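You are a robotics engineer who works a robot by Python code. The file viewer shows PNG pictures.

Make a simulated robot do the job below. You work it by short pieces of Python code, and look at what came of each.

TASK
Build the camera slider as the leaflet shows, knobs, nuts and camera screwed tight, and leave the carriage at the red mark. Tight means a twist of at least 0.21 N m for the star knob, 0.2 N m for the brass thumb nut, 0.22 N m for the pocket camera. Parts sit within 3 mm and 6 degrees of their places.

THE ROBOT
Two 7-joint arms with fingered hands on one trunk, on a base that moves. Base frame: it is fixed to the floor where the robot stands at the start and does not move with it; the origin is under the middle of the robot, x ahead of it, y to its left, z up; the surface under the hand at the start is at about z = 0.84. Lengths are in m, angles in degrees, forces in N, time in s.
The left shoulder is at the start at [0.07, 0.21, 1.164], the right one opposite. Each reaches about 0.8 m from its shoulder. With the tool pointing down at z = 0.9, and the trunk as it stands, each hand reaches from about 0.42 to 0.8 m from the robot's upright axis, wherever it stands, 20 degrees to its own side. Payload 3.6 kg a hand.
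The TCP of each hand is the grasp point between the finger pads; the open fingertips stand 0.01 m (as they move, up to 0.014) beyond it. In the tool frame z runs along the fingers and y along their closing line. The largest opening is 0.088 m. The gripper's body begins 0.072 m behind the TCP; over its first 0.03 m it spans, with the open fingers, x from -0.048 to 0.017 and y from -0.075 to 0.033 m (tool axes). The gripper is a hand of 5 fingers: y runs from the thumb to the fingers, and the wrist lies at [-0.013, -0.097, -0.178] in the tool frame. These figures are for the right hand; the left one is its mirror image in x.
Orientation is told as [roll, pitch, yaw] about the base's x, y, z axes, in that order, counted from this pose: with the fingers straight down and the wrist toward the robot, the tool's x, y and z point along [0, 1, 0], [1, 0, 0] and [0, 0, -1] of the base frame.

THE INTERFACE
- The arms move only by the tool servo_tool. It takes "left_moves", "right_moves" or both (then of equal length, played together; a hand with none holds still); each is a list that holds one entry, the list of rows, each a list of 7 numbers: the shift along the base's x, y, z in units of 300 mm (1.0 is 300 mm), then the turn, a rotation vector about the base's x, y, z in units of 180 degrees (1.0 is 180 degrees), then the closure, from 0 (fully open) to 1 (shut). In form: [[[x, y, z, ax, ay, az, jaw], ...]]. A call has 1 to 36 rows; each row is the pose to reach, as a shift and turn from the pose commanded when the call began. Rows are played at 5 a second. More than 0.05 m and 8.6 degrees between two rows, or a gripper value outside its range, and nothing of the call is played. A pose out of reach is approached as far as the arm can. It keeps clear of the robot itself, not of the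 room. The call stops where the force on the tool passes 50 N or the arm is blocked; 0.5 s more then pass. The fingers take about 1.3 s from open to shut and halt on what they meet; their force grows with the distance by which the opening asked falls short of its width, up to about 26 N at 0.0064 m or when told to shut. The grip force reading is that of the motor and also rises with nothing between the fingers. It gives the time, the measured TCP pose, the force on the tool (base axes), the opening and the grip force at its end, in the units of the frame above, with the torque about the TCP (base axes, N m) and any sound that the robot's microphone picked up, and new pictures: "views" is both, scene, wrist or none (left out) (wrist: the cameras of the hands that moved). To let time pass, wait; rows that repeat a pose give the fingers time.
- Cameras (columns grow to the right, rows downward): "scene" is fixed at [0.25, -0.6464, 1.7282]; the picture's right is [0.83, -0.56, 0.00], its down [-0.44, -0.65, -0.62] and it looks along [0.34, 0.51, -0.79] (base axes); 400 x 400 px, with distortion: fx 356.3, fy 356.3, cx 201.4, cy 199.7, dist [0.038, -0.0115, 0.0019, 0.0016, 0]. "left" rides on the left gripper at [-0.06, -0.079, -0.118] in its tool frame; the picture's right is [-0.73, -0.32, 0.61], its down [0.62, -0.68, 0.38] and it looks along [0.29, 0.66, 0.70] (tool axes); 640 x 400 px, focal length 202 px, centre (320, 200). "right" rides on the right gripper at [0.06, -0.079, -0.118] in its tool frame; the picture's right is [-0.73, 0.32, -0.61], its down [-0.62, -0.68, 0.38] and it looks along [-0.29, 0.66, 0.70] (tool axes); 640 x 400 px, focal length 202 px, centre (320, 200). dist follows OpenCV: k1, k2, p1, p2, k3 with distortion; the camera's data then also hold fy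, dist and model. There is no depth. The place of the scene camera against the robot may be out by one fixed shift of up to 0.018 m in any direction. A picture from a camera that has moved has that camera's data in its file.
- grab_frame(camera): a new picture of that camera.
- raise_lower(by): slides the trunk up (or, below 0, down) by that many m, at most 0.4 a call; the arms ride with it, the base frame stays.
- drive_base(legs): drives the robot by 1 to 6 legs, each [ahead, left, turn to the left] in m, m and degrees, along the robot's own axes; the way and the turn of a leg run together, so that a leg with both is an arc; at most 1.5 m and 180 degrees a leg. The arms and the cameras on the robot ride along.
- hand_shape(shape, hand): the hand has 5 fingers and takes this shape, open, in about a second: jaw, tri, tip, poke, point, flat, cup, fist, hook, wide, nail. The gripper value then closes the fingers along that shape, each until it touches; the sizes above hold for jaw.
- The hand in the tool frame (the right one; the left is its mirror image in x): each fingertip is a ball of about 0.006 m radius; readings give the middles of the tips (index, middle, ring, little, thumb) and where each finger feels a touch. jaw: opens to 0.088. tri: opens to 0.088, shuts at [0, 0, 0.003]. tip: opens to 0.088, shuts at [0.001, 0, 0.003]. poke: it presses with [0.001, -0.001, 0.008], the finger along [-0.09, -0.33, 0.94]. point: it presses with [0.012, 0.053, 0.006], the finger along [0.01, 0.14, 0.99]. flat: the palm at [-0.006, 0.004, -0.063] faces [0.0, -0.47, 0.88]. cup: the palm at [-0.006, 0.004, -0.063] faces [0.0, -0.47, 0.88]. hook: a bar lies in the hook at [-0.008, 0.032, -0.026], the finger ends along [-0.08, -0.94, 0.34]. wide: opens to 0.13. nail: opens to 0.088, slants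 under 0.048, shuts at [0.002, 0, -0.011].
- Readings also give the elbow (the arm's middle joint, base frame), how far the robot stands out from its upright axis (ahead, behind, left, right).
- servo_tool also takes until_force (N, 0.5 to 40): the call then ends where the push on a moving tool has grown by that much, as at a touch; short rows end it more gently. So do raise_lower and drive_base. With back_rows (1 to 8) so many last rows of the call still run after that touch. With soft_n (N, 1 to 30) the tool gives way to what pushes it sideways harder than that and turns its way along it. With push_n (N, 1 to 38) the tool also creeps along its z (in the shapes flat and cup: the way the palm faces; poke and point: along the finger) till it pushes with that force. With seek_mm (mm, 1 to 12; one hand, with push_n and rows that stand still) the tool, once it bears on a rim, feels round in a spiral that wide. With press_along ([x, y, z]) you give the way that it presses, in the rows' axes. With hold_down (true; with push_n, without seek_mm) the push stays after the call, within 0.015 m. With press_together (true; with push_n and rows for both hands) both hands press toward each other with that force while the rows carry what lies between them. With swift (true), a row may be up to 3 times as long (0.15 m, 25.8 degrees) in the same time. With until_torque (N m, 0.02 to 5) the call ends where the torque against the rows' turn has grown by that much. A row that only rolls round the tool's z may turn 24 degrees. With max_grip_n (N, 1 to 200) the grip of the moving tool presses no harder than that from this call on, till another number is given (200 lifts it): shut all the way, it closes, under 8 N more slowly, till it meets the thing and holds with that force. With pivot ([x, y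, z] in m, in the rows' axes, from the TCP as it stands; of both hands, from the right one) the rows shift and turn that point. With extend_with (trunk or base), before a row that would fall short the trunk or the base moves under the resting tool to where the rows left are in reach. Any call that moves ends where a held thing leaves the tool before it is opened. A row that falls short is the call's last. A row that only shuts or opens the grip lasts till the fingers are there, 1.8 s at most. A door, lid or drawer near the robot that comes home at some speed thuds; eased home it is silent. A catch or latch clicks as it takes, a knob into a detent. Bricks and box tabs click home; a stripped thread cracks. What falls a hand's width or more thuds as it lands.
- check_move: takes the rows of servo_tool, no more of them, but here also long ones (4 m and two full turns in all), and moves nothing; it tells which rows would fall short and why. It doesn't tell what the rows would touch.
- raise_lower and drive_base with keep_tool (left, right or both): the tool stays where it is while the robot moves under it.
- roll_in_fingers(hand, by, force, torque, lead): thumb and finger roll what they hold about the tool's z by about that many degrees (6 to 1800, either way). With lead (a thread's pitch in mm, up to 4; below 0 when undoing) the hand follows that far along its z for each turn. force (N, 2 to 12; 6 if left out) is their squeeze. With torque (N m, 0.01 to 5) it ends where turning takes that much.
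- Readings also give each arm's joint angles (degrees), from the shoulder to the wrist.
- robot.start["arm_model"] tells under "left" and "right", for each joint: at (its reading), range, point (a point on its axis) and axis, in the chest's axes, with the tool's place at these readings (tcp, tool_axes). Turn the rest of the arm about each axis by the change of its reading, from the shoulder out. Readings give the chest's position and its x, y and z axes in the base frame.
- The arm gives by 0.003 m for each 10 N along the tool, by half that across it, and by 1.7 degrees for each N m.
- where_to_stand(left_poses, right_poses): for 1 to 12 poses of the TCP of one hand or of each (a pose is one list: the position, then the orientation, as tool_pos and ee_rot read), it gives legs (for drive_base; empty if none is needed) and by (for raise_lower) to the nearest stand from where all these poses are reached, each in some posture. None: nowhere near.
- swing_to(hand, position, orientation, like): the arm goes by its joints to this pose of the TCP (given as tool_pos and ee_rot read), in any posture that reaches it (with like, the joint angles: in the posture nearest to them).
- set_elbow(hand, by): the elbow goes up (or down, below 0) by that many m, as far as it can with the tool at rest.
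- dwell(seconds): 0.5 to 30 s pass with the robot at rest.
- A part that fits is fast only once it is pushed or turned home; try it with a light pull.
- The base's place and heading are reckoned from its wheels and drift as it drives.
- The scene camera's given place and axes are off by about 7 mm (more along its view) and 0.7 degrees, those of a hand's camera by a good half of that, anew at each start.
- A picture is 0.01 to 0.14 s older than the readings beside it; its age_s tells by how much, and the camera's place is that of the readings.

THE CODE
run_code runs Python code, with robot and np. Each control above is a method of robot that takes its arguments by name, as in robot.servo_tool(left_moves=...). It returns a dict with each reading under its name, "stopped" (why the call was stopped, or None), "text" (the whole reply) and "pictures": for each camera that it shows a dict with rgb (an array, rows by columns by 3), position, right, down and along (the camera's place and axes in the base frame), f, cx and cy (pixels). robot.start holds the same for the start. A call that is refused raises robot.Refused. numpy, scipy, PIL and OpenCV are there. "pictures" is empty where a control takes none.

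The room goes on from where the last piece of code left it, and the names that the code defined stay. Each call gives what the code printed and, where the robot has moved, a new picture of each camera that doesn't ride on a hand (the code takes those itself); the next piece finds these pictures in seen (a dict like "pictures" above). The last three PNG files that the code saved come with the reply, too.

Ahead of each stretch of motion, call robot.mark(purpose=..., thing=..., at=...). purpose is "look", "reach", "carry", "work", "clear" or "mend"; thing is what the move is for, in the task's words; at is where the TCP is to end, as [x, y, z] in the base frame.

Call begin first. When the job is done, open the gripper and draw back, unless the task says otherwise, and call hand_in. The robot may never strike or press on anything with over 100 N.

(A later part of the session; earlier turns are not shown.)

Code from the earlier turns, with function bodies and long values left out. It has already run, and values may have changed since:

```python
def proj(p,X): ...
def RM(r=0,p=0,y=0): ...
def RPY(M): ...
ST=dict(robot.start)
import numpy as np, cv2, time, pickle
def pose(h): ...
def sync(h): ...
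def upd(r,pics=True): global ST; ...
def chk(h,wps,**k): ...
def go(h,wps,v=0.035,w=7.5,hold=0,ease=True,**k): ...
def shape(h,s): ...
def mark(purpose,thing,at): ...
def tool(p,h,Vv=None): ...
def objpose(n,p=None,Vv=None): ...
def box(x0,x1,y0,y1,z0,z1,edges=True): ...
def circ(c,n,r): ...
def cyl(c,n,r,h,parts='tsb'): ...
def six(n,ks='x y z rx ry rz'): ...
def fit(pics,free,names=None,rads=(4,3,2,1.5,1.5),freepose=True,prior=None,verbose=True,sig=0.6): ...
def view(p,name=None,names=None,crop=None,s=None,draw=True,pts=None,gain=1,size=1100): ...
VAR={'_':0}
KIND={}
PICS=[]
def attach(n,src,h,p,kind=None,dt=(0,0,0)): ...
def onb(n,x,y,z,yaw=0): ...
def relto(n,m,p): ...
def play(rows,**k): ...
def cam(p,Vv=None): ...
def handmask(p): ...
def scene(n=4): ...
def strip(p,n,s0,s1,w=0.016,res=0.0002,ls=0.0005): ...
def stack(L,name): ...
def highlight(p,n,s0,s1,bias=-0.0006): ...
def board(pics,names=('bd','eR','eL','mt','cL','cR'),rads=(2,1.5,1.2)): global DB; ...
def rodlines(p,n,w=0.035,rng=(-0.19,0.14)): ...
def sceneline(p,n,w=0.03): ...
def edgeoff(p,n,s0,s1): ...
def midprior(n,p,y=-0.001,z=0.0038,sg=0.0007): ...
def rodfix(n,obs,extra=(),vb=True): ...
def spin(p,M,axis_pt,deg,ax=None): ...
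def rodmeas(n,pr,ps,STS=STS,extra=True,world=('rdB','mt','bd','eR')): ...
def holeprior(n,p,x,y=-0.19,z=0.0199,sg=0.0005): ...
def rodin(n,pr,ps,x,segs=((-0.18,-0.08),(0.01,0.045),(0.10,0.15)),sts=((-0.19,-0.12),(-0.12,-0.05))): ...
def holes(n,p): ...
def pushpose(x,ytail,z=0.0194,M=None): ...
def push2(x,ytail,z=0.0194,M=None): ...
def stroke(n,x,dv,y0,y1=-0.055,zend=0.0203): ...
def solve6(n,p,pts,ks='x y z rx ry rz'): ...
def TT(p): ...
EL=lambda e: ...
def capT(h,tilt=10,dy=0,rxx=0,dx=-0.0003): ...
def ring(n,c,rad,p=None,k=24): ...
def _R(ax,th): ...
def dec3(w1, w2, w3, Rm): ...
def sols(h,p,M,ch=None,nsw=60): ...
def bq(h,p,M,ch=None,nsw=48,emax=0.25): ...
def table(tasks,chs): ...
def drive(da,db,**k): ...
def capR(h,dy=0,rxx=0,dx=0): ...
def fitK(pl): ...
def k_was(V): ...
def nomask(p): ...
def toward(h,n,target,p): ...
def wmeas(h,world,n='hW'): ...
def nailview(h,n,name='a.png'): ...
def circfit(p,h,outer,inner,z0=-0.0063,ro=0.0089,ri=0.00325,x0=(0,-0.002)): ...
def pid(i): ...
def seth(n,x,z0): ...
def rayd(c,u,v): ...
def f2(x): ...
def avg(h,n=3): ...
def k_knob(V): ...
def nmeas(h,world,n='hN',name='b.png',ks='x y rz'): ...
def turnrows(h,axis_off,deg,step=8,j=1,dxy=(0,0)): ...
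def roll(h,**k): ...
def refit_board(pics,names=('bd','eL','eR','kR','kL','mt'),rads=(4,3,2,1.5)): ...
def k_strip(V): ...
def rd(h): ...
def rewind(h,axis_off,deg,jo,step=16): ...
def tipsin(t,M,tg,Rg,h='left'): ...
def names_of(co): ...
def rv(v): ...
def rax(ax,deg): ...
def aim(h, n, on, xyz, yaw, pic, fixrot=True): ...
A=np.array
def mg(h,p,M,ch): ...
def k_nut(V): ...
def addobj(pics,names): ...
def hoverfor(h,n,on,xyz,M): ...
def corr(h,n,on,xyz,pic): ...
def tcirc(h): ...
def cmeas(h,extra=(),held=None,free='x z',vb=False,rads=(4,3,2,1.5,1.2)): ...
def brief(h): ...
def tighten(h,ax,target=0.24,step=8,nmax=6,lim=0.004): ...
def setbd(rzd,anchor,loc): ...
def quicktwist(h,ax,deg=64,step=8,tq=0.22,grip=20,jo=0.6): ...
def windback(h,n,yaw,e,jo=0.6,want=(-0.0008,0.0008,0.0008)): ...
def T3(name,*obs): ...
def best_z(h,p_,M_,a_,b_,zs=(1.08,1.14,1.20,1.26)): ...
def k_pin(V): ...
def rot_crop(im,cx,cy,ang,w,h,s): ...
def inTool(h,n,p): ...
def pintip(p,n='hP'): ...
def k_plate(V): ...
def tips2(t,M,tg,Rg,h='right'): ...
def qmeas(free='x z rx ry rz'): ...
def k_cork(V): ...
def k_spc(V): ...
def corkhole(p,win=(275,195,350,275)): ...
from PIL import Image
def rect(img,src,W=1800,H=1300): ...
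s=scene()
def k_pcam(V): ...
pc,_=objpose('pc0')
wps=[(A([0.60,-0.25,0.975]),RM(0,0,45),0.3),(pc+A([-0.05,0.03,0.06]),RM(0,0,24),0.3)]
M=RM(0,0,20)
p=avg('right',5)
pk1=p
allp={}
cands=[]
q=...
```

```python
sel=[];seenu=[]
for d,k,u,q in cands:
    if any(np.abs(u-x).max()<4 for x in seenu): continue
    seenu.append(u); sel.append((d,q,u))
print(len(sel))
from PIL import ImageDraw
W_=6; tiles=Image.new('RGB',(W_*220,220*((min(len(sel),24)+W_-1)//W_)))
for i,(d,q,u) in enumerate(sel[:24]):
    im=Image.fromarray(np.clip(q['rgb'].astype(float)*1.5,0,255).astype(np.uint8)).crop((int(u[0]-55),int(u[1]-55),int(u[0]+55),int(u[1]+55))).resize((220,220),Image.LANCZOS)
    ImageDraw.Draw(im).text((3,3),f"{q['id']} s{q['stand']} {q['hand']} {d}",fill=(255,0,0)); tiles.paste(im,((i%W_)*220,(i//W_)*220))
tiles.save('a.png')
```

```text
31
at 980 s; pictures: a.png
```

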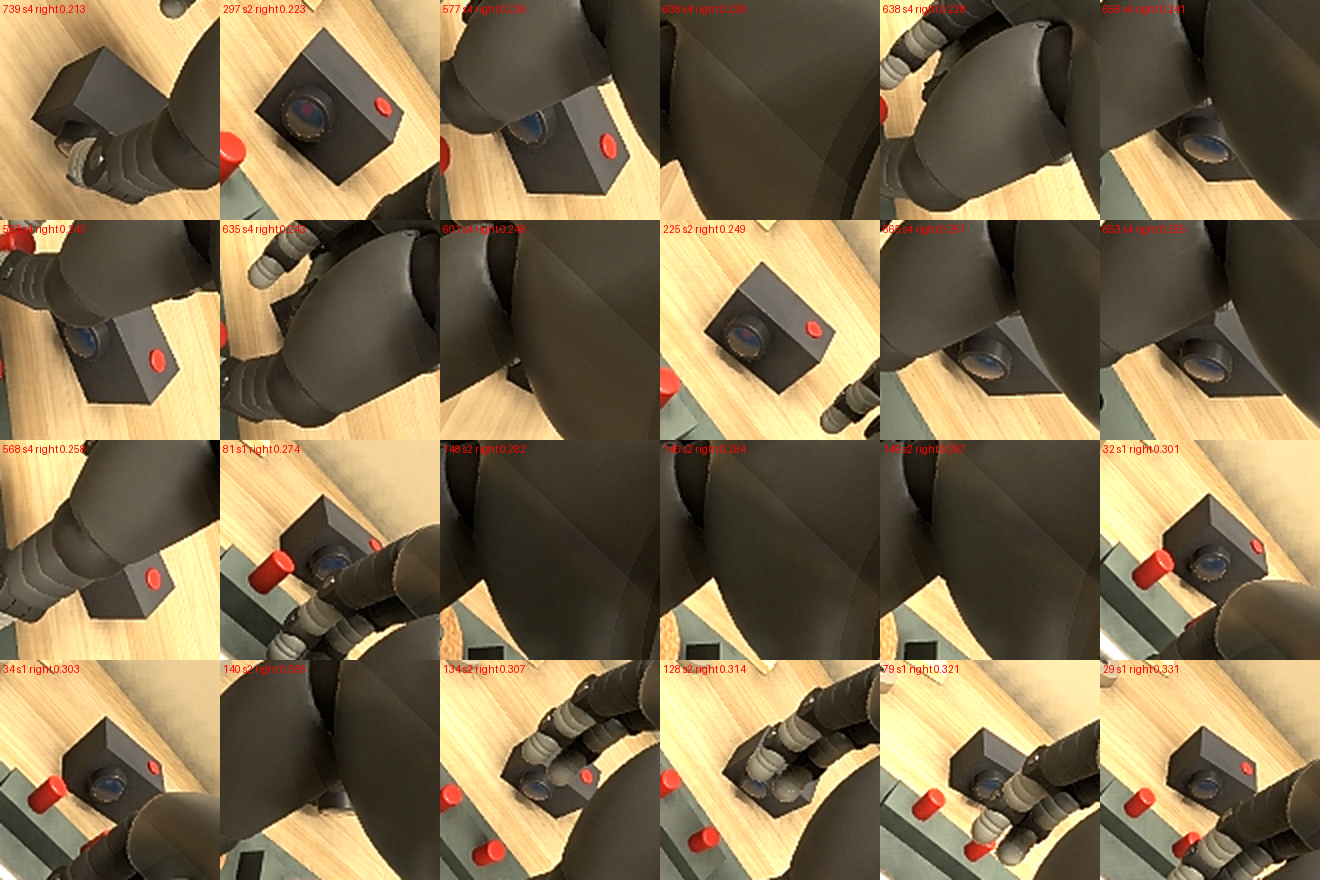

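```python
def k_pcam(V):
    L=V['pc.L']; W=V['pc.W']; H=V['pc.H']
    return [box(-W,W,-L,L,0,H),
      cyl((-W,V['pc.ly'],V['pc.lz']),(-1,0,0),V['pc.lr'],V['pc.ll'],'ts'),
      circ((V['pc.bx'],V['pc.by'],H+V['pc.bz']),(0,0,1),V['pc.br'])]
KIND['pcam']=k_pcam
VAR['pc0.z']=0.8415; VAR['pc.ly']=0.009; VAR['pc.lr']=0.0115; VAR['pc.by']=-0.017
ids={q['id']:q for k,q in allp.values()}
use=[ids[i] for i in (301,225,582,739) if i in ids]
for i in range(583,600):
    if i in ids: print(i,np.round(proj(cam(ids[i]),A([0.804,-0.499,0.86]))),end=';')
addobj(use,['pc0'])
fit(use,['pc0.x','pc0.y','pc0.rz','pc.L','pc.W','pc.H'],names=['pc0'],rads=(5,4,3,2,1.5),verbose=2)
for q,n in zip(use[:3],'abc'):
    u=proj(cam(q),A([0.804,-0.499,0.86])); view(q,n+'.png',names=['pc0'],crop=(int(u[0]-48),int(u[1]-48),int(u[0]+48),int(u[1]+48)),gain=2,size=700)
```

```text
583 [360. 281.];584 [360. 281.];585 [360. 281.];586 [ 6554. 50932.];587 [ 6554. 50932.];588 [ 6554. 50932.];589 [ 2558. 17160.];590 [ 2558. 17160.];591 [ 2558. 17160.];592 [-10000. -10000.];593 [-10000. -10000.];594 [-10000. -10000.];595 [-10000. -10000.];596 [-10000. -10000.];597 [-10000. -10000.];598 [ 2070. 13825.];599 [ 2070. 13825.];301/pc0:173,0.07 225/pc0:138,0.07 582/pc0:85,0.11 739/pc0:88,0.11
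  pc0 x 800.24(0.57) y -500.94(0.41) rz 18.69(0.26)
  pc L 28.78(0.10) W 15.98(0.10) H 41.12(0.16)
  r96 x 0.23(0.54) y 0.05(0.44) z 0.51(0.42) rx 0.02(0.09) ry 0.00(0.09) rz -0.01(0.10)
  r95 x 0.02(0.54) y -0.45(0.44) z 0.08(0.52) rx 0.00(0.10) ry -0.00(0.10) rz -0.01(0.10)
  r122 x 0.37(0.60) y 0.29(0.45) z 0.30(0.49) rx -0.01(0.10) ry 0.00(0.10) rz 0.01(0.10)
  r170 x -0.60(0.55) y 0.12(0.45) z -0.34(0.65) rx -0.01(0.10) ry 0.02(0.10) rz 0.00(0.10)
at 980 s; pictures: a.png, b.png, c.png
```

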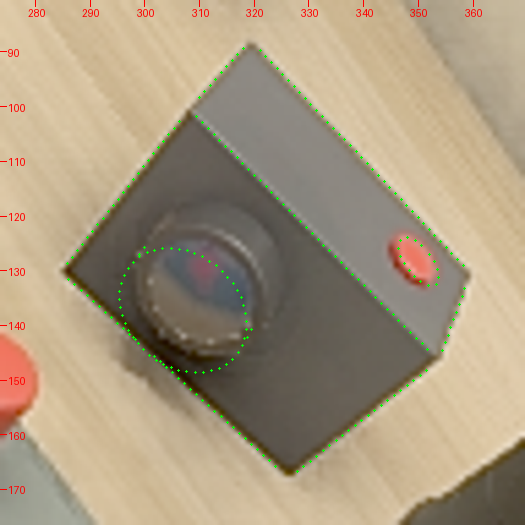

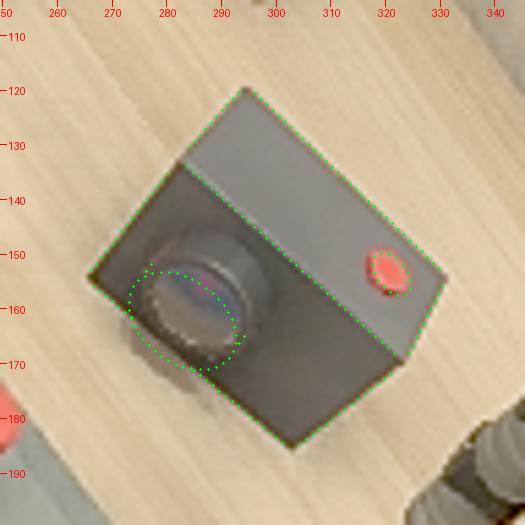

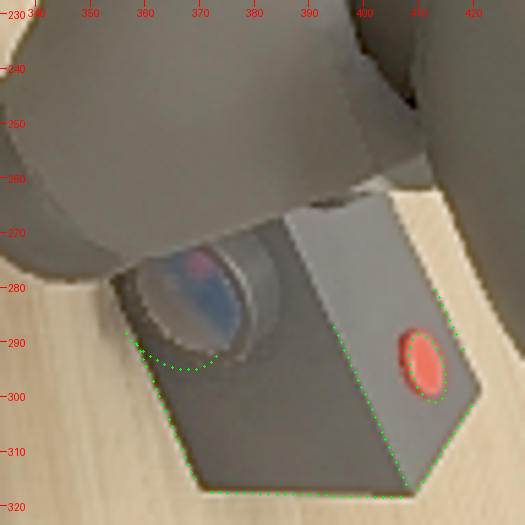

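```python
VAR.update({'pc.lz':0.0225,'pc.ly':0.008,'pc.lr':0.011,'pc.ll':0.009,'pc.bz':0.0015,'pc.br':0.005})
fit(use,['pc0.x','pc0.y','pc0.rz','pc.L','pc.W','pc.H','pc.lz','pc.ly','pc.lr','pc.ll','pc.by','pc.bx','pc.br'],names=['pc0'],rads=(2.5,2,1.5,1.2),verbose=True)
for q,n in zip([use[0],use[2],use[3]],'abc'):
    u=proj(cam(q),A([0.804,-0.499,0.86])); view(q,n+'.png',names=['pc0'],crop=(int(u[0]-48),int(u[1]-48),int(u[0]+48),int(u[1]+48)),gain=2,size=700)
inTool('right','pc0',pk1)
```

```text
301/pc0:177,0.07 225/pc0:151,0.07 582/pc0:88,0.09 739/pc0:89,0.11
  pc0 x 800.17(0.58) y -500.98(0.41) rz 18.66(0.27)
  pc L 28.76(0.11) W 15.96(0.10) H 41.12(0.16) lz 25.66(0.41) ly 9.51(0.27) lr 10.21(0.15) ll 10.45(0.38) by -16.39(0.25) bx 0.88(0.28) br 4.92(0.17)
pc0 in tool [-29.6   6.5  79.3]
at 980 s; pictures: a.png, b.png, c.png
```

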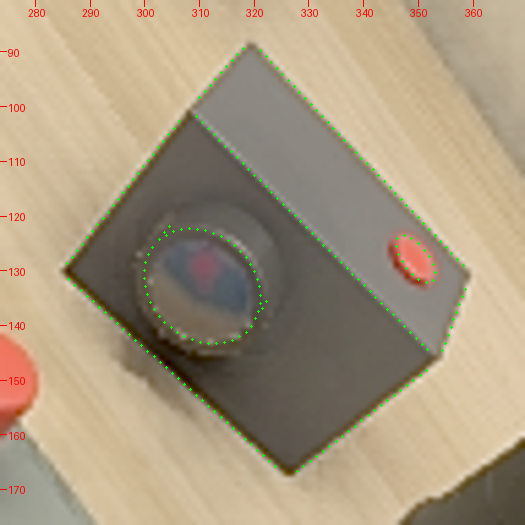

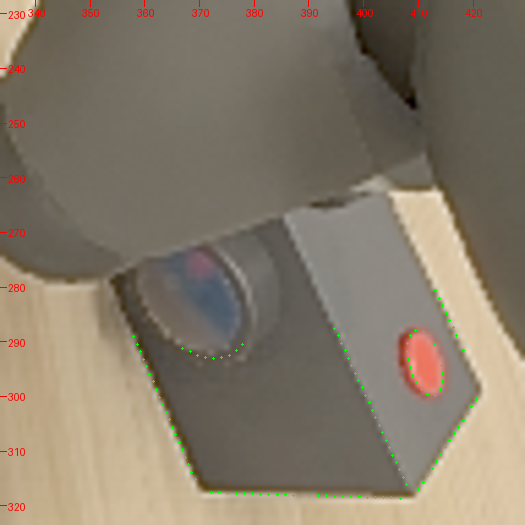

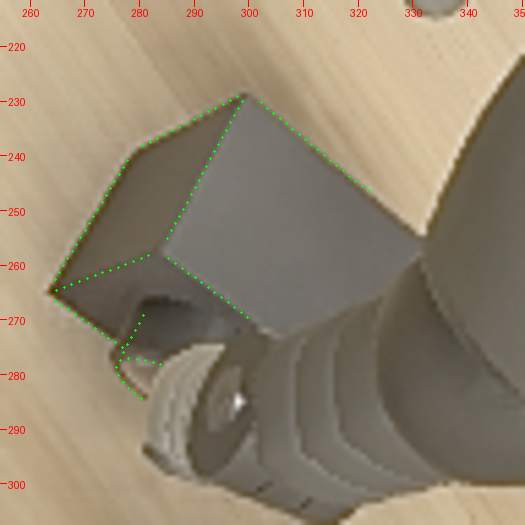

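```python
VAR.update({'pc.lr':0.0112,'pc.lz':0.0243,'pc.ly':0.0092,'pc.ll':0.009})
def k_pcam(V):
    L=V['pc.L']; W=V['pc.W']; H=V['pc.H']
    return [box(-W,W,-L,L,0,H), circ((V['pc.bx'],V['pc.by'],H+V['pc.bz']),(0,0,1),V['pc.br'])]
KIND['pcam']=k_pcam
tv,Mv=tool(pk1,'right'); p0,M0=pose('right'); pc,Rc=objpose('pc0')
M=RM(0,0,VAR['pc0.rz']+(RPY(M0)[2]-RPY(Mv)[2]))
eg=A([0.009,0,0.035])
pg=pc-RM(0,0,VAR['pc0.rz'])@eg+(p0-tv)*A([1,1,0.4])
print(pg,p0-tv,RPY(M))
r=go('right',[(pg+A([0,0,0.026]),M,0.33),(pg+A([0,0,0.004]),M,0.36)],v=0.02,quiet=True); brief('right')
p=avg('right'); pk2=p
fit([p],['pc0.x','pc0.y','pc0.rz'],names=['pc0'],rads=(4,3,2,1.5,1.2),freepose=False)
e,Mv=inTool('right','pc0',p); print(RPY(Mv))
view(p,'a.png',names=['pc0'],crop=(240,160,380,300),gain=2.0)
```

```text
[ 0.80522759 -0.51122649  0.87660075] [ 0.00218005 -0.00172284  0.00025189] [ 0.          0.         18.34485551]
yaw 18.9 Tz 0.02 F [0.8, 0.5, -0.4] ff 0.1 touch [[0.6, 13.8, 3.1], None, [-0.6, -15.2, 3.4]] tips [[7.3, 34.2, 2.7], [-7.9, 33.8, 3.0], [-0.1, -34.8, 2.8]]
742/pc0:152,0.14
  pc0 x 799.07(0.08) y -501.28(0.07) rz 18.57(0.23)
pc0 in tool [ 9.2 -1.2 37.5]
[ 0.13508267  0.22966072 18.71411213]
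at 981 s; pictures: scene, a.png
```

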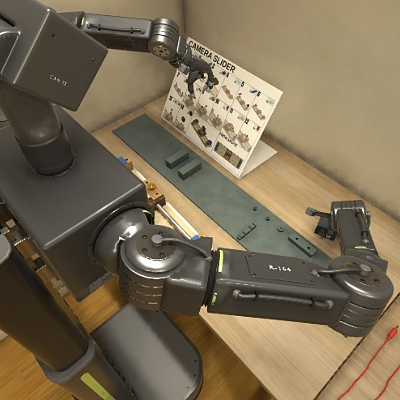

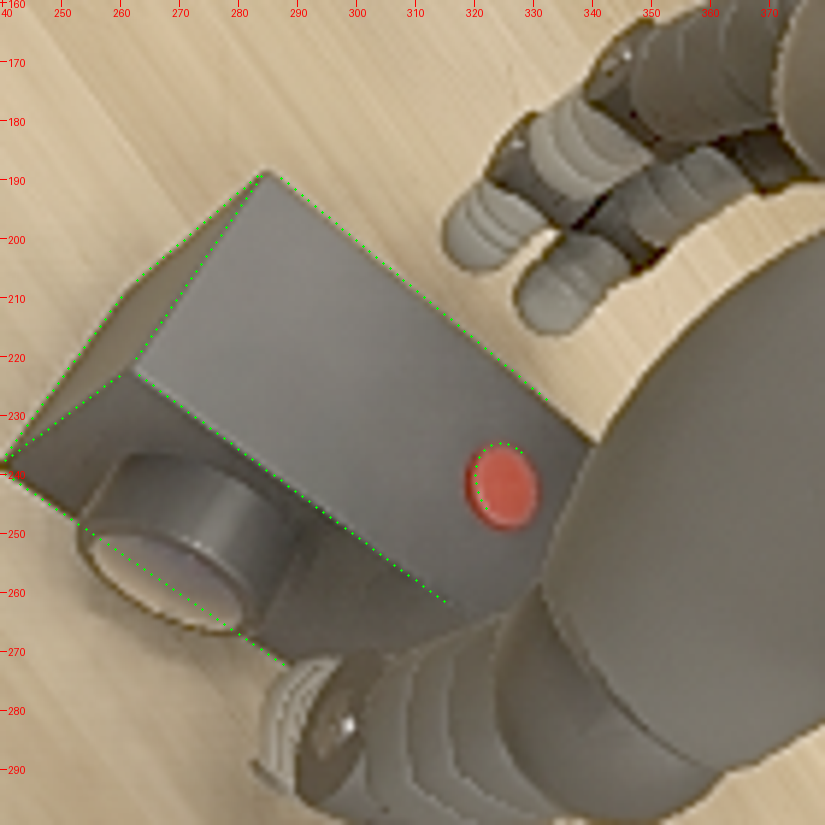

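```python
p0,M0=pose('right')
pg=p0+Mv@(e-A([0.0098,-0.0003,0.034]))
r=play({'right':[(pg,M0,0.42),(pg,M0,0.48),(pg,M0,1)]},max_grip_n=12,quiet=True); brief('right')
p=avg('right'); pk3=p
fit([p],['pc0.x','pc0.y','pc0.rz'],names=['pc0'],rads=(4,3,2,1.5,1.2),freepose=False)
e,Mv=inTool('right','pc0',p); print(RPY(Mv))
view(p,'a.png',names=['pc0'],crop=(230,160,370,300),gain=2.0)
```

```text
yaw 18.9 Tz 0.0 F [-0.3, -0.9, -0.9] ff 11.5 touch [[7.0, 16.3, 3.1], [-7.4, 16.6, 3.2], [-0.9, -16.4, 2.3]] tips [[7.0, 18.9, 3.3], [-6.9, 19.3, 3.4], [0.2, -20.1, 2.4]]
745/pc0:135,0.13
  pc0 x 800.29(0.08) y -501.00(0.07) rz 18.24(0.21)
pc0 in tool [ 9.8 -0.  34.6]
[ 0.06525816  0.14840718 18.71062023]
at 983 s; pictures: scene, a.png
```

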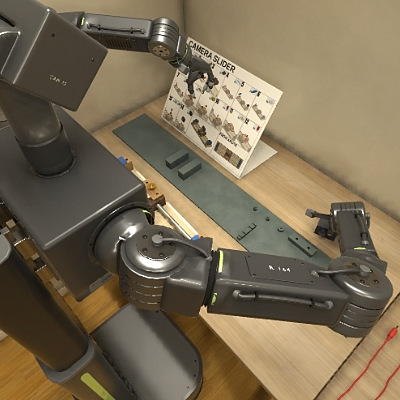

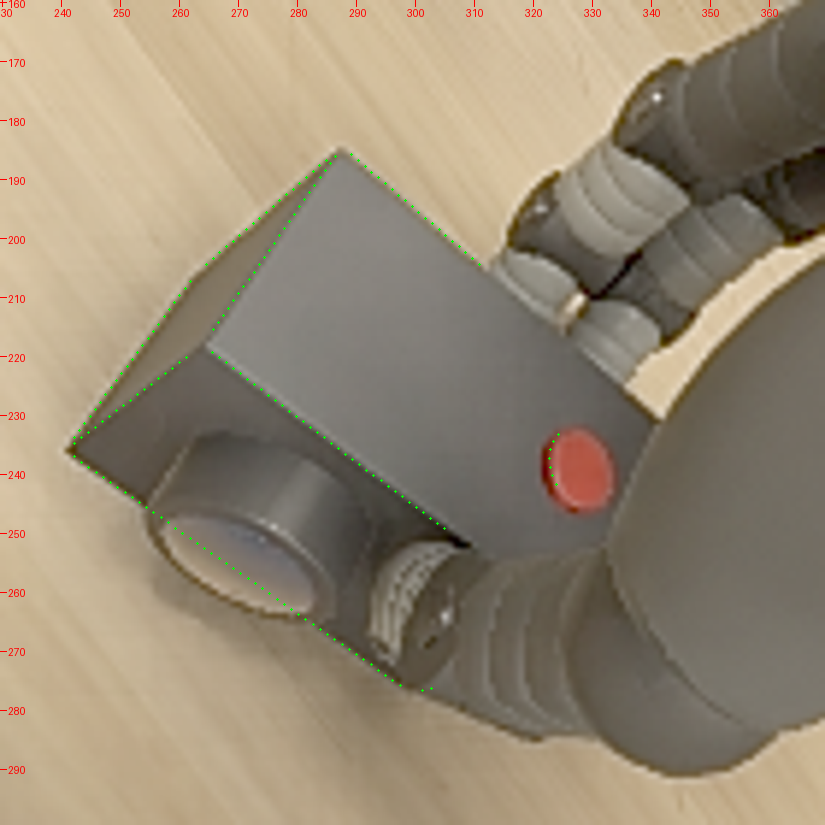

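```python
attach('hP','pc0','right',pk3)
p0,M0=pose('right')
st,_=onb('pt',0,0,VAR['pt.sh'])
mark('carry','pocket camera',st+A([0,0,0.035]))
r=go('right',[(p0+A([0,0,0.015]),M0,1),(p0+A([-0.05,0.06,0.07]),RM(0,0,32),1)],v=0.025,quiet=True); brief('right')
p=avg('right'); pk4=p
fit([p],six('hP'),names=['hP'],rads=(4,3,2,1.5,1.2),freepose=False)
view(p,'a.png',names=['hP'],crop=(230,160,370,300),gain=2.0)
Mf=RM(0,0,136)
hv=hoverfor('right','hP','pt',(0,0,VAR['pt.sh']+0.010),Mf)
wps=[(A([0.60,-0.25,0.985]),RM(0,0,78),1),(hv+A([0.02,-0.025,0.012]),RM(0,0,124),1),(hv,Mf,1)]
print(hv,chk('right',wps))
```

```text
yaw 32.1 Tz 0.03 F [-0.2, 0.6, -1.1] ff 12.5 touch [[7.9, 16.7, 3.3], [-6.4, 15.4, 2.8], [0.8, -17.2, 1.6]] tips [[7.0, 18.9, 3.3], [-6.9, 19.3, 3.4], [1.1, -20.0, 2.5]]
748/hP:133,0.07
  hP x 8.58(0.11) y 0.04(0.23) z 35.37(0.41) rx -2.17(0.19) ry 0.01(0.21) rz -0.05(0.22)
[ 0.47237103 -0.06495202  0.97196168] every row is in reach
right fingertips at the last pose, as now bent (base frame): [[0.457, 0.011, 0.968], [0.465, 0.022, 0.968], [0.492, 0.02, 1.026], [0.499, 0.028, 1.03], [0.493, -0.007, 0.969]]
at 985 s; pictures: scene, a.png
```

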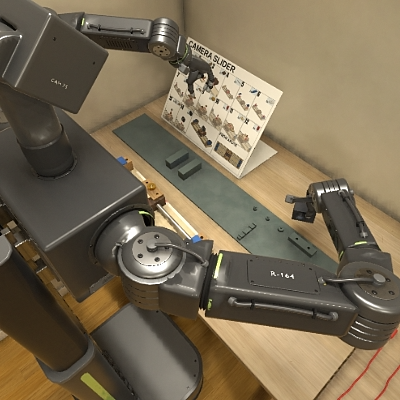

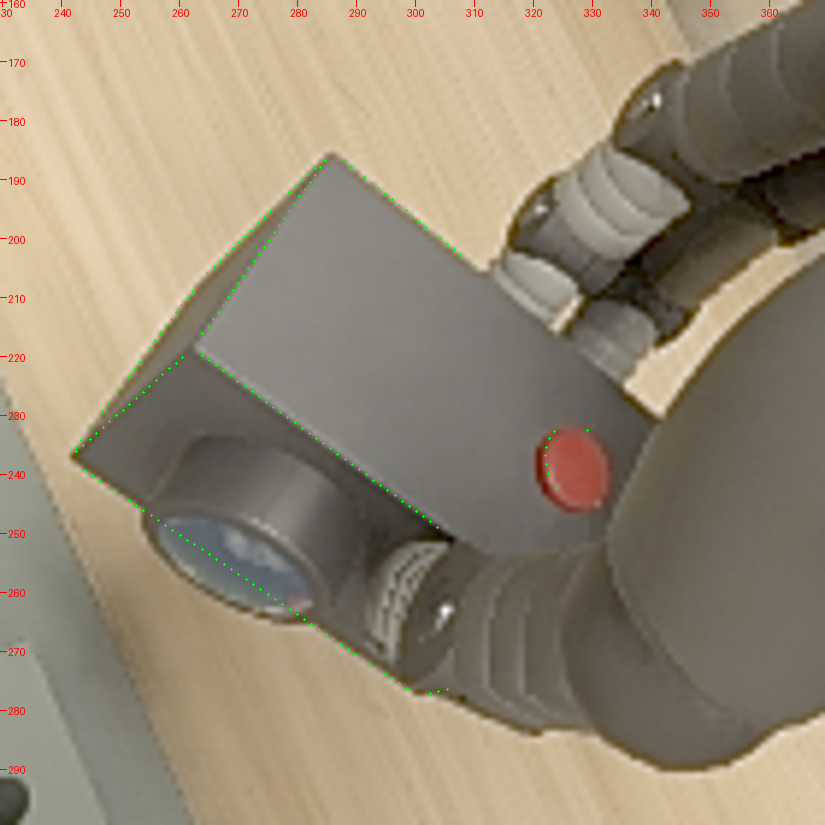

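```python
r=go('right',wps,v=0.04,w=8,quiet=True,max_grip_n=20); print(r['stopped']); brief('right')
p=cmeas('right',extra=['tN','tF','pR','pL'],vb=True); pk5=p
fit([p],six('hP'),names=['hP'],rads=(4,3,2,1.5,1.2),freepose=False)
relto('hP','pt',p)
view(p,'a.png',names=['hP','cc','gN','gF','tN','tF','pL','pR','sp'],crop=(190,130,390,330),gain=1.6)
view(p,'b.png',draw=False)
```

```text
None
yaw 136.0 Tz -0.01 F [-0.1, -0.5, -1.7] ff 19.6 touch [[7.3, 16.8, 3.3], [-5.6, 15.1, 3.6], [1.4, -17.1, 2.1]] tips [[6.5, 18.7, 2.7], [-6.3, 18.8, 2.9], [2.0, -19.9, 2.5]]
751/bd:88,0.19 751/cc:176,0.32 751/gF:156,0.14 751/gN:78,0.31 751/pR:34,0.60 751/tF:83,0.31 751/tN:47,0.31
  cc y 33.36(0.81) rz -0.62(0.09)
  r174 x 1.97(0.12) y -0.08(0.80) z -0.58(0.18) rx -0.07(0.08) ry 0.03(0.08) rz 0.01(0.06)
751/hP:142,0.09
  hP x 9.15(0.12) y 0.10(0.26) z 35.85(0.41) rx -2.68(0.20) ry 0.10(0.24) rz 0.04(0.24)
hP in pt [ 2.32 -0.5  27.17] [-2.88  0.26 49.22]
at 989 s; pictures: scene, a.png, b.png
```

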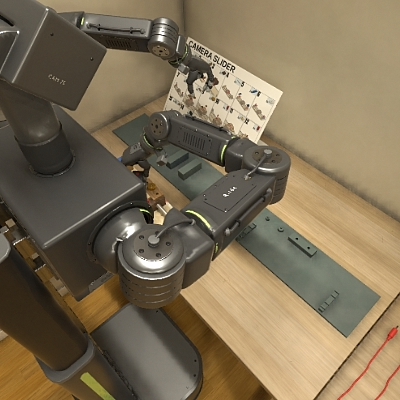

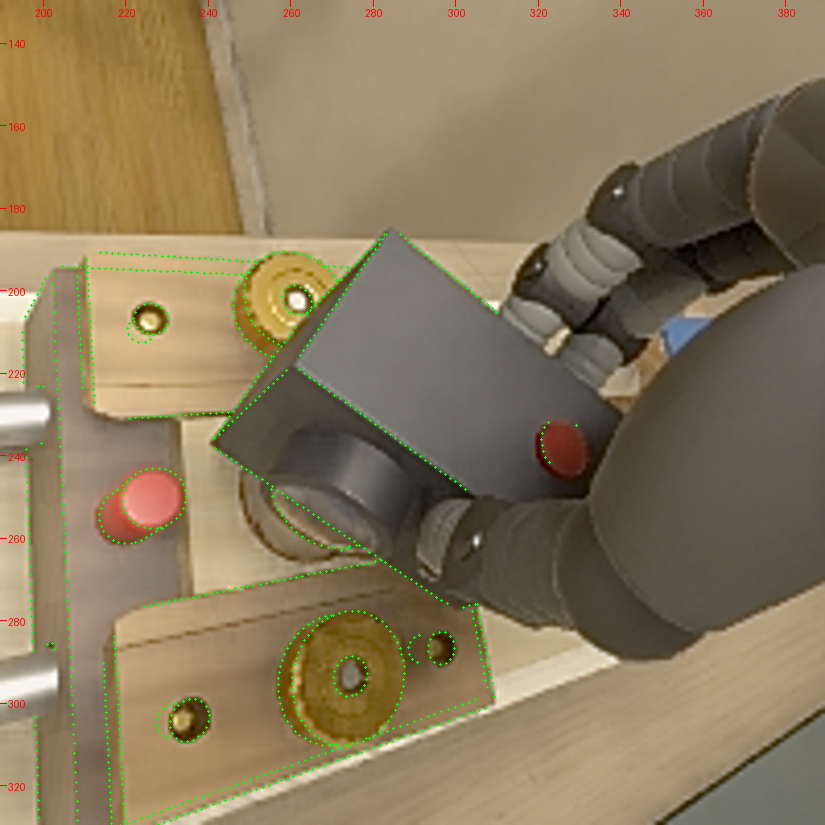

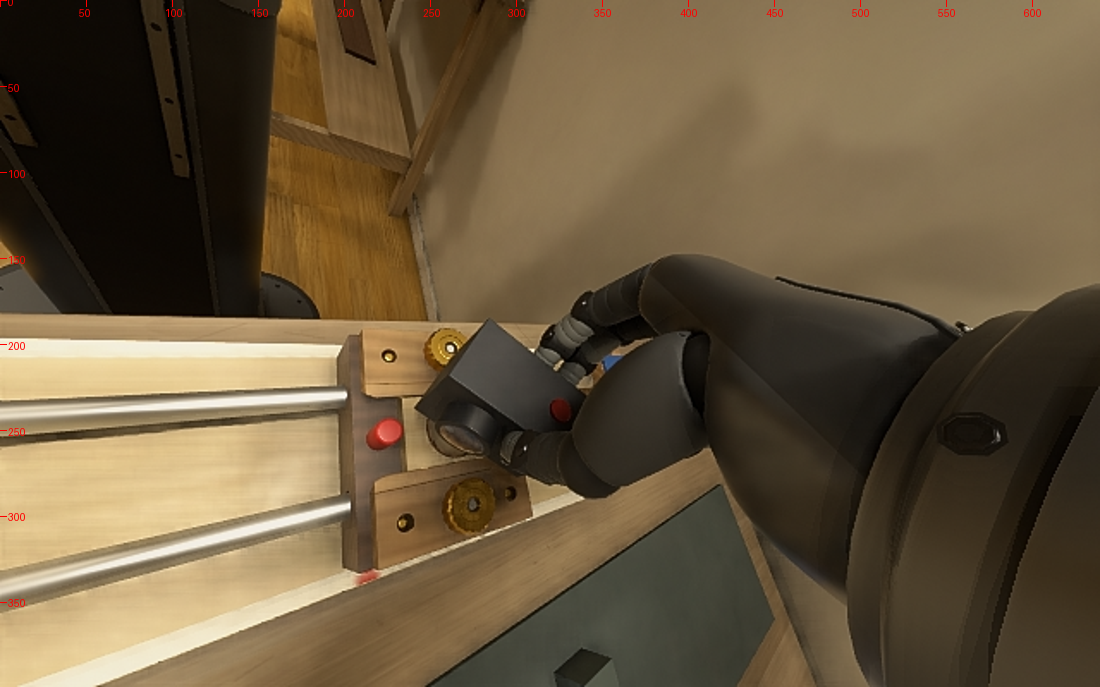

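```python
pn,Mn=aim('right','hP','pt',(0,0,0.0212),49.2,p)
print(pn-pose('right')[0],RPY(Mn))
r=go('right',[(pn,Mn,1)],v=0.004,quiet=True); brief('right')
def pmeas(vb=False):
    p=cmeas('right',extra=['tN','tF','pR','pL'],vb=vb)
    fit([p],six('hP'),names=['hP'],rads=(4,3,2,1.5,1.2),freepose=False)
    relto('hP','pt',p); print('cc.y',round(VAR['cc.y']*1000,1),'rz',round(VAR['cc.rz'],2)); return p
p=pmeas(); pk6=p
view(p,'a.png',names=['hP','cc','gN','gF','tN','tF','pL','pR','sp','pt','ck'],crop=(210,170,350,310),gain=1.8)
```

```text
[ 0.00070582 -0.00113232 -0.0064683 ] [  2.87869045  -0.29317965 135.9682596 ]
yaw 136.0 Tz 0.01 F [-0.5, -0.2, -1.9] ff 20.1 touch [[7.5, 15.6, 3.0], [-6.3, 15.2, 3.3], [1.8, -17.2, 1.6]] tips [[6.5, 18.7, 2.7], [-6.3, 18.8, 2.9], [2.0, -19.9, 2.5]]
754/hP:141,0.08
  hP x 9.47(0.12) y 0.16(0.25) z 35.76(0.42) rx -2.18(0.19) ry -0.05(0.22) rz -0.04(0.24)
hP in pt [ 0.01  0.08 20.93] [ 0.43 -0.28 49.16]
cc.y 33.1 rz -0.68
at 990 s; pictures: scene, a.png
```

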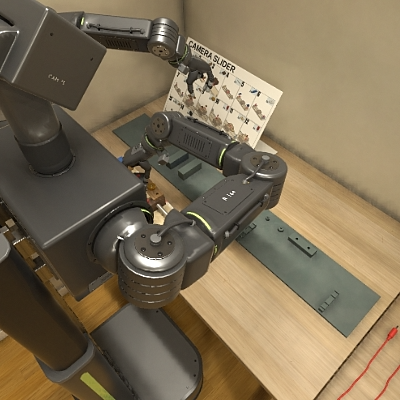

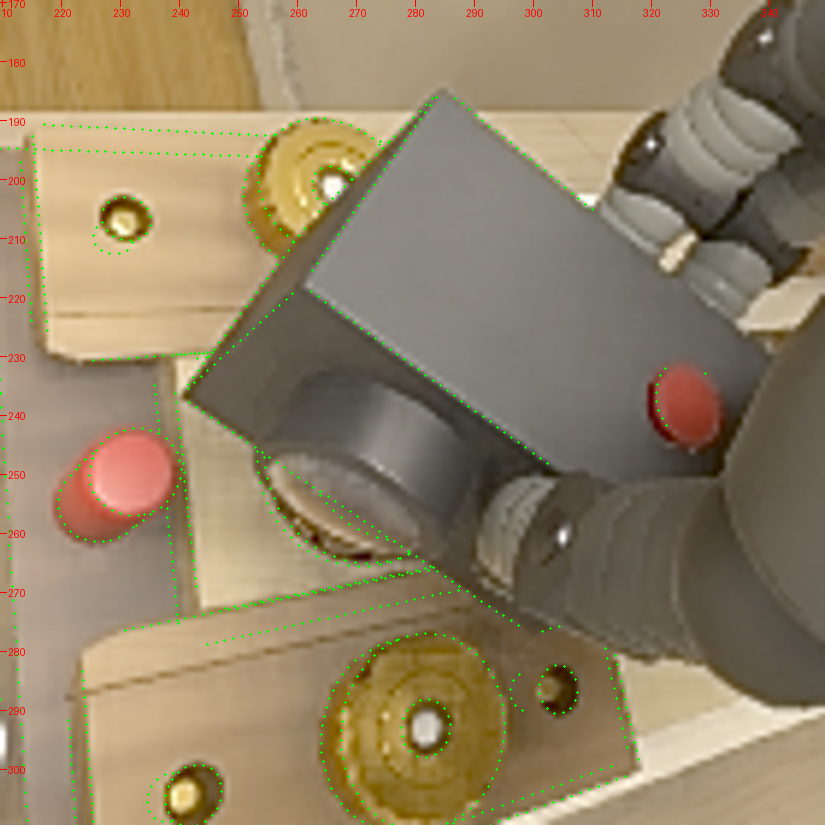

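```python
p0,M0=pose('right')
rows=[(p0-A([0,0,0.001*i]),M0,1) for i in range(1,8)]
r=play({'right':rows},until_force=2.5,quiet=True); print(r['stopped']); brief('right'); print(pose('right')[0]-p0)
p=pmeas(); pk7=p
view(p,'a.png',names=['hP','cc','gN','gF','tN','tF','pL','pR','sp','pt','ck'],crop=(210,170,350,310),gain=1.8)
```

```text
stopped in row 4 (right hand): the force on the tool changed by as much as was asked; the commanded pose now lies on the row's line, as far along as the tool got
yaw 136.0 Tz 0.0 F [-0.3, 1.0, 0.4] ff 19.8 touch [[8.2, 16.2, 3.3], [-5.8, 14.4, 3.3], [1.6, -15.3, 2.0]] tips [[6.5, 18.7, 2.7], [-6.3, 18.8, 2.9], [2.0, -19.9, 2.5]]
[ 0.00026713  0.00087115 -0.00229337]
757/hP:130,0.14
  hP x 9.11(0.12) y -0.14(0.28) z 35.40(0.44) rx -4.06(0.33) ry 0.33(0.23) rz -0.79(0.32)
hP in pt [ 0.03 -0.06 20.29] [-1.29  0.09 48.41]
cc.y 32.8 rz -0.61
at 992 s; pictures: scene, a.png
```

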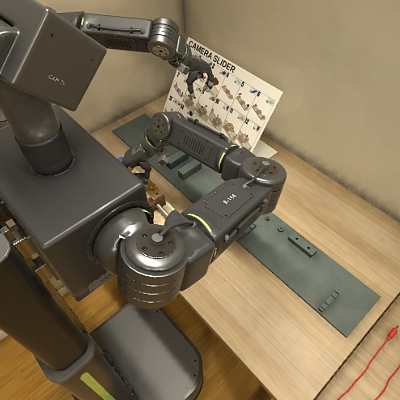

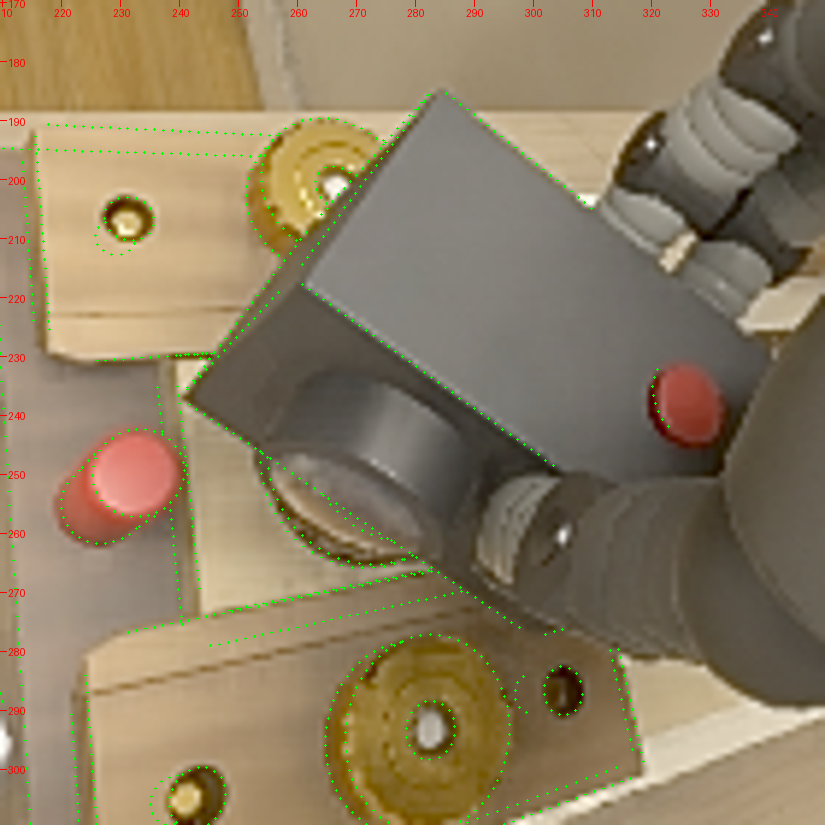

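```python
VAR.update({'hP.x':0.00947,'hP.y':0.00016,'hP.z':0.0357,'hP.rx':-2.2,'hP.ry':0,'hP.rz':0})
fit([p],six('hP'),names=['hP'],rads=(1.5,1.2,1.0),freepose=False); relto('hP','pt',p)
e=A([VAR['hP.x'],VAR['hP.y'],VAR['hP.z']])
rows=turnrows('right',e,76,step=8)
print(chk('right',rows))
print(robot.start.keys() if False else '', ST['right_joint angles'], ST.get("right joints allow a turn about the tool's z of"))
```

```text
757/hP:137,0.07
  hP x 9.17(0.12) y -0.05(0.26) z 35.59(0.43) rx -2.71(0.20) ry 0.34(0.22) rz -0.00(0.24)
hP in pt [ 0.03  0.06 20.11] [ 0.06  0.13 49.2 ]
every row is in reach
right fingertips at the last pose, as now bent (base frame): [[0.481, 0.012, 0.961], [0.494, 0.007, 0.961], [0.502, -0.021, 1.018], [0.511, -0.026, 1.021], [0.472, -0.027, 0.962]]
 [74.2, -1.7, -93.7, 93.5, 101.9, -61.7, -46.1] [120.0, -50.0]
at 992 s; pictures: scene
```

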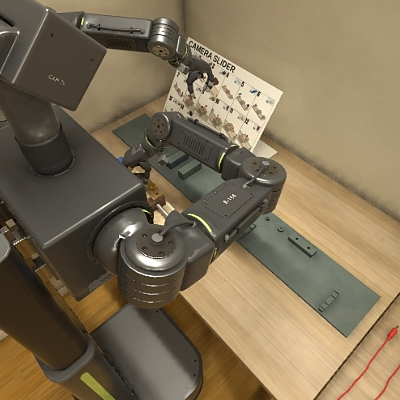

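```python
for d in (84,92,100,112,128,144):
    print(d, chk('right',turnrows('right',e,d,step=8))[:260].split('\n')[0])
print(ST.get("right joints allow a turn about the tool's z of"))
print([ (j['range']) for j in robot.start['arm_model']['right']['joints']] if 'joints' in robot.start['arm_model']['right'] else robot.start['arm_model']['right'])
```

```text
84 every row is in reach
92 every row is in reach
100 every row is in reach
112 every row is in reach
128 every row is in reach
144 right hand would fall short: row 19, 20, 21 (row 19: the arm would meet the robot's body; short by 0.001 m and 6.0 degrees; the last pose is in reach with the trunk moved by -0.2 m; with extend_with the robot looks for a place from which the rows are in reach)
[120.0, -50.0]
{'at': [-22.21, 135.07, 29.03, 114.71, -83.15, 47.49, -124.66], 'range': [[-66.0, 170.0], [-23.0, 147.0], [-147.0, 147.0], [2.0, 144.0], [-164.0, 164.0], [-81.0, 81.0], [-172.0, 172.0]], 'point': [[0.0667, -0.1417, 0.0004], [0.0667, -0.2097, 0.0005], [0.0911, -0.2746, 0.0609], [0.1756, -0.4162, 0.2015], [0.2632, -0.3741, 0.1923], [0.4101, -0.2539, 0.136], [0.4434, -0.2539, 0.0922]], 'axis': [[0.0, -1.0, 0.0005], [-0.9269, 0.0002, 0.3754], [0.2658, -0.7059, 0.6565], [-0.2179, 0.6194, 0.7542], [0.742, 0.6071, -0.2842], [-0.6554, 0.5681, -0.4977], [0.6051, 0.0007, -0.7961]], 'slides': [False, False, False, False, False, False, False], 'tcp': [0.5077, -0.2412, -0.0414], 'tool_axes': [[-0.001, 1.0, 0.0001], [1.0, 0.001, 0.0041], [0.0041, 0.0001, -1.0]]}
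at 992 s; pictures: scene
```

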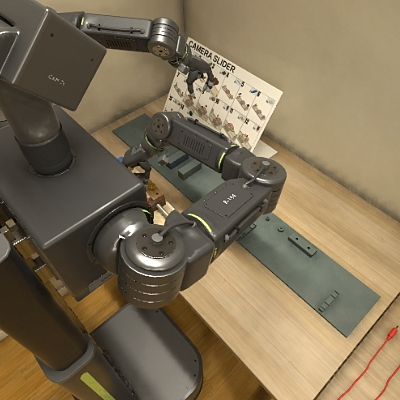

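```python
rows=turnrows('right',e,84,step=7)
mark('work','pocket camera',rows[-1][0])
r=play({'right':rows},push_n=2,until_torque=0.15,quiet=True); print(r['stopped']); print(r['text'][:700]); sync('right'); brief('right')
p=pmeas(); pk8=p
view(p,'a.png',names=['hP','cc','gN','gF','tN','tF','pL','pR','sp','pt','ck'],crop=(200,150,370,320),gain=1.8)
```

```text
None
t: 994.6
left_tool_pos: [0.7427, 0.0883, 1.1004]
left_ee_rot: [0.0, 0.3, 0.4]
left_ft_force: [0.4, 0.1, 0.3]
left_ft_torque: [-0.02, -0.01, -0.06]
left_grip_width: 0.034
left_finger_force: 0.0
left_shape: tri
left_fingertips: [[-0.0064, 0.0244, 0.0032], [0.0077, 0.0235, 0.0036], [0.0214, -0.0056, -0.046], [0.0312, -0.0067, -0.0515], [0.0005, -0.0249, 0.0033]]
left_joint angles: [102.8, 57.0, -99.6, 109.8, 69.4, -63.4, 50.5]
left_elbow: [0.4123, 0.2748, 1.2824]
right_tool_pos: [0.4806, -0.0105, 0.9636]
right_ee_rot: [2.9, -0.2, 60.5]
right_ft_force: [-0.3, 0.5, -0.5]
right_ft_torque: [-0.04, -0.01, 0.02]
right_grip_width: 0.0233
right_finger_force: 19.8
right_shape: tri
right_fingertips: [[0.
yaw 52.2 Tz 0.02 F [-0.3, 0.5, -0.5] ff 19.8 touch [[7.5, 15.4, 2.7], [-8.2, 15.0, 2.8], [0.6, -16.8, 1.3]] tips [[6.5, 18.7, 2.7], [-8.2, 19.0, 3.0], [1.0, -19.9, 2.1]]
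760/hP:143,0.11
  hP x 8.91(0.13) y -0.06(0.30) z 35.90(0.43) rx -2.18(0.22) ry 0.58(0.27) rz -0.32(0.27)
hP in pt [-0.55  0.65 20.14] [  0.53   0.11 -34.89]
cc.y 33.8 rz -0.69
at 995 s; pictures: scene, a.png
```

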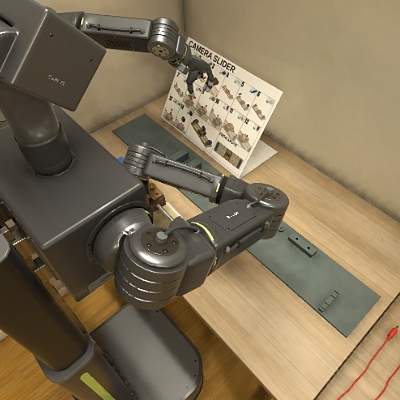

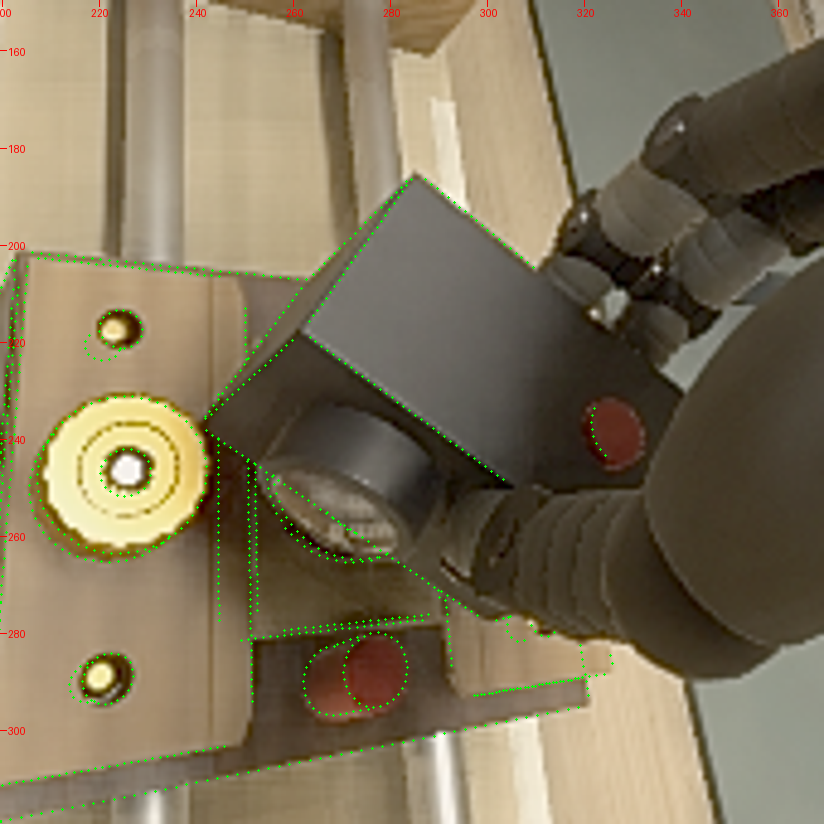

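```python
fit([p],['pt.x','pt.y'],names=['pt'],rads=(2,1.5,1.2),freepose=False); relto('hP','pt',p)
p0,M0=pose('right'); pst=p0.copy()
rows=[(p0+A([0,0,0.0008*i]),M0,1) for i in range(1,5)]+[(p0+A([0,0,0.0032]),M0,1)]*2
r=play({'right':rows},until_force=3.0,quiet=True); print(r['stopped']); brief('right'); print(pose('right')[0]-p0, r.get('right_mean force'))
p=pmeas(); pk9=p
```

```text
760/pt:56,0.25
  pt x 1.30(0.21) y 0.74(0.14)
hP in pt [ 0.15  0.9  20.14] [  0.53   0.11 -34.89]
None
yaw 52.3 Tz 0.03 F [0.0, -0.2, -3.7] ff 20.2 touch [[7.0, 16.2, 3.5], [-7.6, 15.6, 4.2], [-0.6, -16.4, 1.5]] tips [[6.8, 19.0, 2.6], [-7.8, 18.4, 3.7], [-0.2, -20.3, 1.8]]
[0.     0.     0.0032] [-0.36, 0.0, -2.84]
763/hP:137,0.10
  hP x 8.39(0.13) y -0.39(0.28) z 36.42(0.45) rx -1.89(0.21) ry 1.05(0.26) rz 0.41(0.26)
hP in pt [-0.19  0.42 21.37] [  0.82   0.69 -34.01]
cc.y 33.7 rz -0.73
at 996 s; pictures: scene
```

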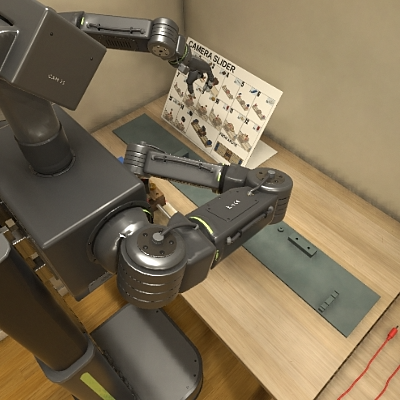

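```python
print(tool(pk8,'right')[0],tool(pk9,'right')[0])
sv={k:VAR[k] for k in ['pt.x','pt.y','pt.z']}
for q in (pk8,pk9):
    fit([q],['pt.x','pt.y','pt.z'],names=['pt','ck','sp'],rads=(2,1.5,1.2),freepose=False)
VAR.update(sv)
view(pk8,'a.png',crop=(235,235,305,305),gain=2.8,draw=False,size=700)
view(pk9,'b.png',crop=(235,235,305,305),gain=2.8,draw=False,size=700)
print([ (q['id'],q['F']['right']) for q in PICS[-20:] if q.get('hand')=='right'][::3])
```

```text
[ 0.47402655 -0.07876185  0.96265365] [ 0.47435054 -0.07858368  0.96443075]
760/ck:27,0.45 760/pt:59,0.32 760/sp:2,0.19
  pt x 0.30(0.90) y 0.57(0.28) z 48.25(2.31)
763/ck:29,0.19 763/pt:71,0.56 763/sp:7,0.43
  pt x -1.07(0.74) y -0.13(0.25) z 52.13(1.87)
[(744, [-0.3, -0.9, -0.9]), (747, [-0.2, 0.6, -1.1]), (750, [-0.1, -0.5, -1.7]), (753, [-0.5, -0.2, -1.9]), (756, [-0.3, 1.0, 0.4]), (759, [-0.3, 0.5, -0.5]), (762, [0.0, -0.2, -3.7])]
at 996 s; pictures: a.png, b.png
```

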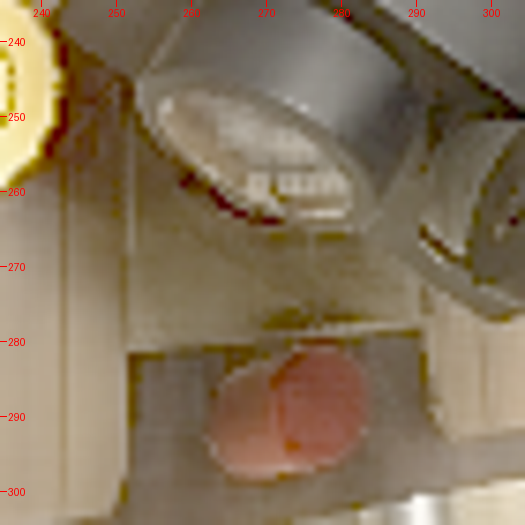

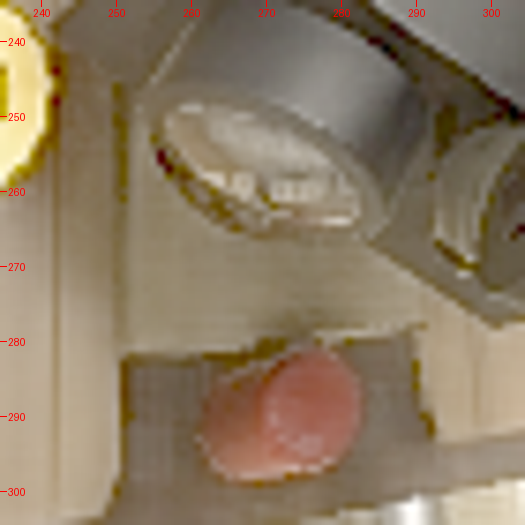

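```python
r=robot.dwell(seconds=0.6); upd(r) if 'upd' in globals() else None
print({k:v for k,v in r.items() if 'force' in k or 'torque' in k})
```

```text
{'left_ft_force': [-0.2, -1.0, 0.4], 'left_mean force': [0.23, 0.19, -0.51], 'left_ft_torque': [0.03, -0.03, 0.0], 'left_finger_force': 0.2, 'right_ft_force': [-0.3, -1.0, -3.0], 'right_mean force': [-0.13, -0.43, -2.56], 'right_ft_torque': [0.01, -0.02, 0.07], 'right_finger_force': 20.0}
at 997 s; pictures: scene
```

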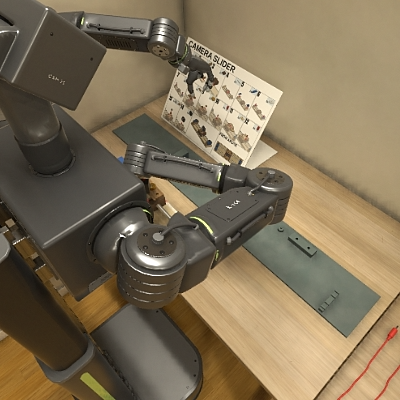

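```python
p0,M0=pose('right')
rows=[(p0+A([0,0,0.0007*i]),M0,1) for i in range(1,4)]+[(p0+A([0,0,0.0021]),M0,1)]*3
r=play({'right':rows},until_force=2.0,quiet=True); print(r['stopped']); brief('right'); print(pose('right')[0]-p0, r.get('right_mean force'))
p=pmeas(); pk10=p; print(tool(p,'right')[0])
view(p,'b.png',crop=(235,235,305,305),gain=2.8,draw=False,size=700)
```

```text
stopped in row 3 (right hand): the force on the tool changed by as much as was asked; the commanded pose now lies on the row's line, as far along as the tool got
yaw 52.2 Tz -0.02 F [0.2, 0.5, -3.3] ff 20.1 touch [[7.6, 14.4, 3.2], [-7.4, 14.5, 3.8], [0.3, -17.1, 2.6]] tips [[6.8, 19.0, 2.6], [-6.6, 19.1, 4.6], [-0.2, -20.3, 1.8]]
[-0.00025355  0.00034016 -0.0012    ] None
766/hP:138,0.09
  hP x 8.43(0.13) y -0.34(0.25) z 36.38(0.41) rx -2.27(0.21) ry 0.54(0.25) rz 0.75(0.25)
hP in pt [-0.41  0.86 21.82] [  0.51   0.13 -33.75]
cc.y 34.0 rz -0.69
[ 0.47392042 -0.0786645   0.96481905]
at 998 s; pictures: scene, b.png
```

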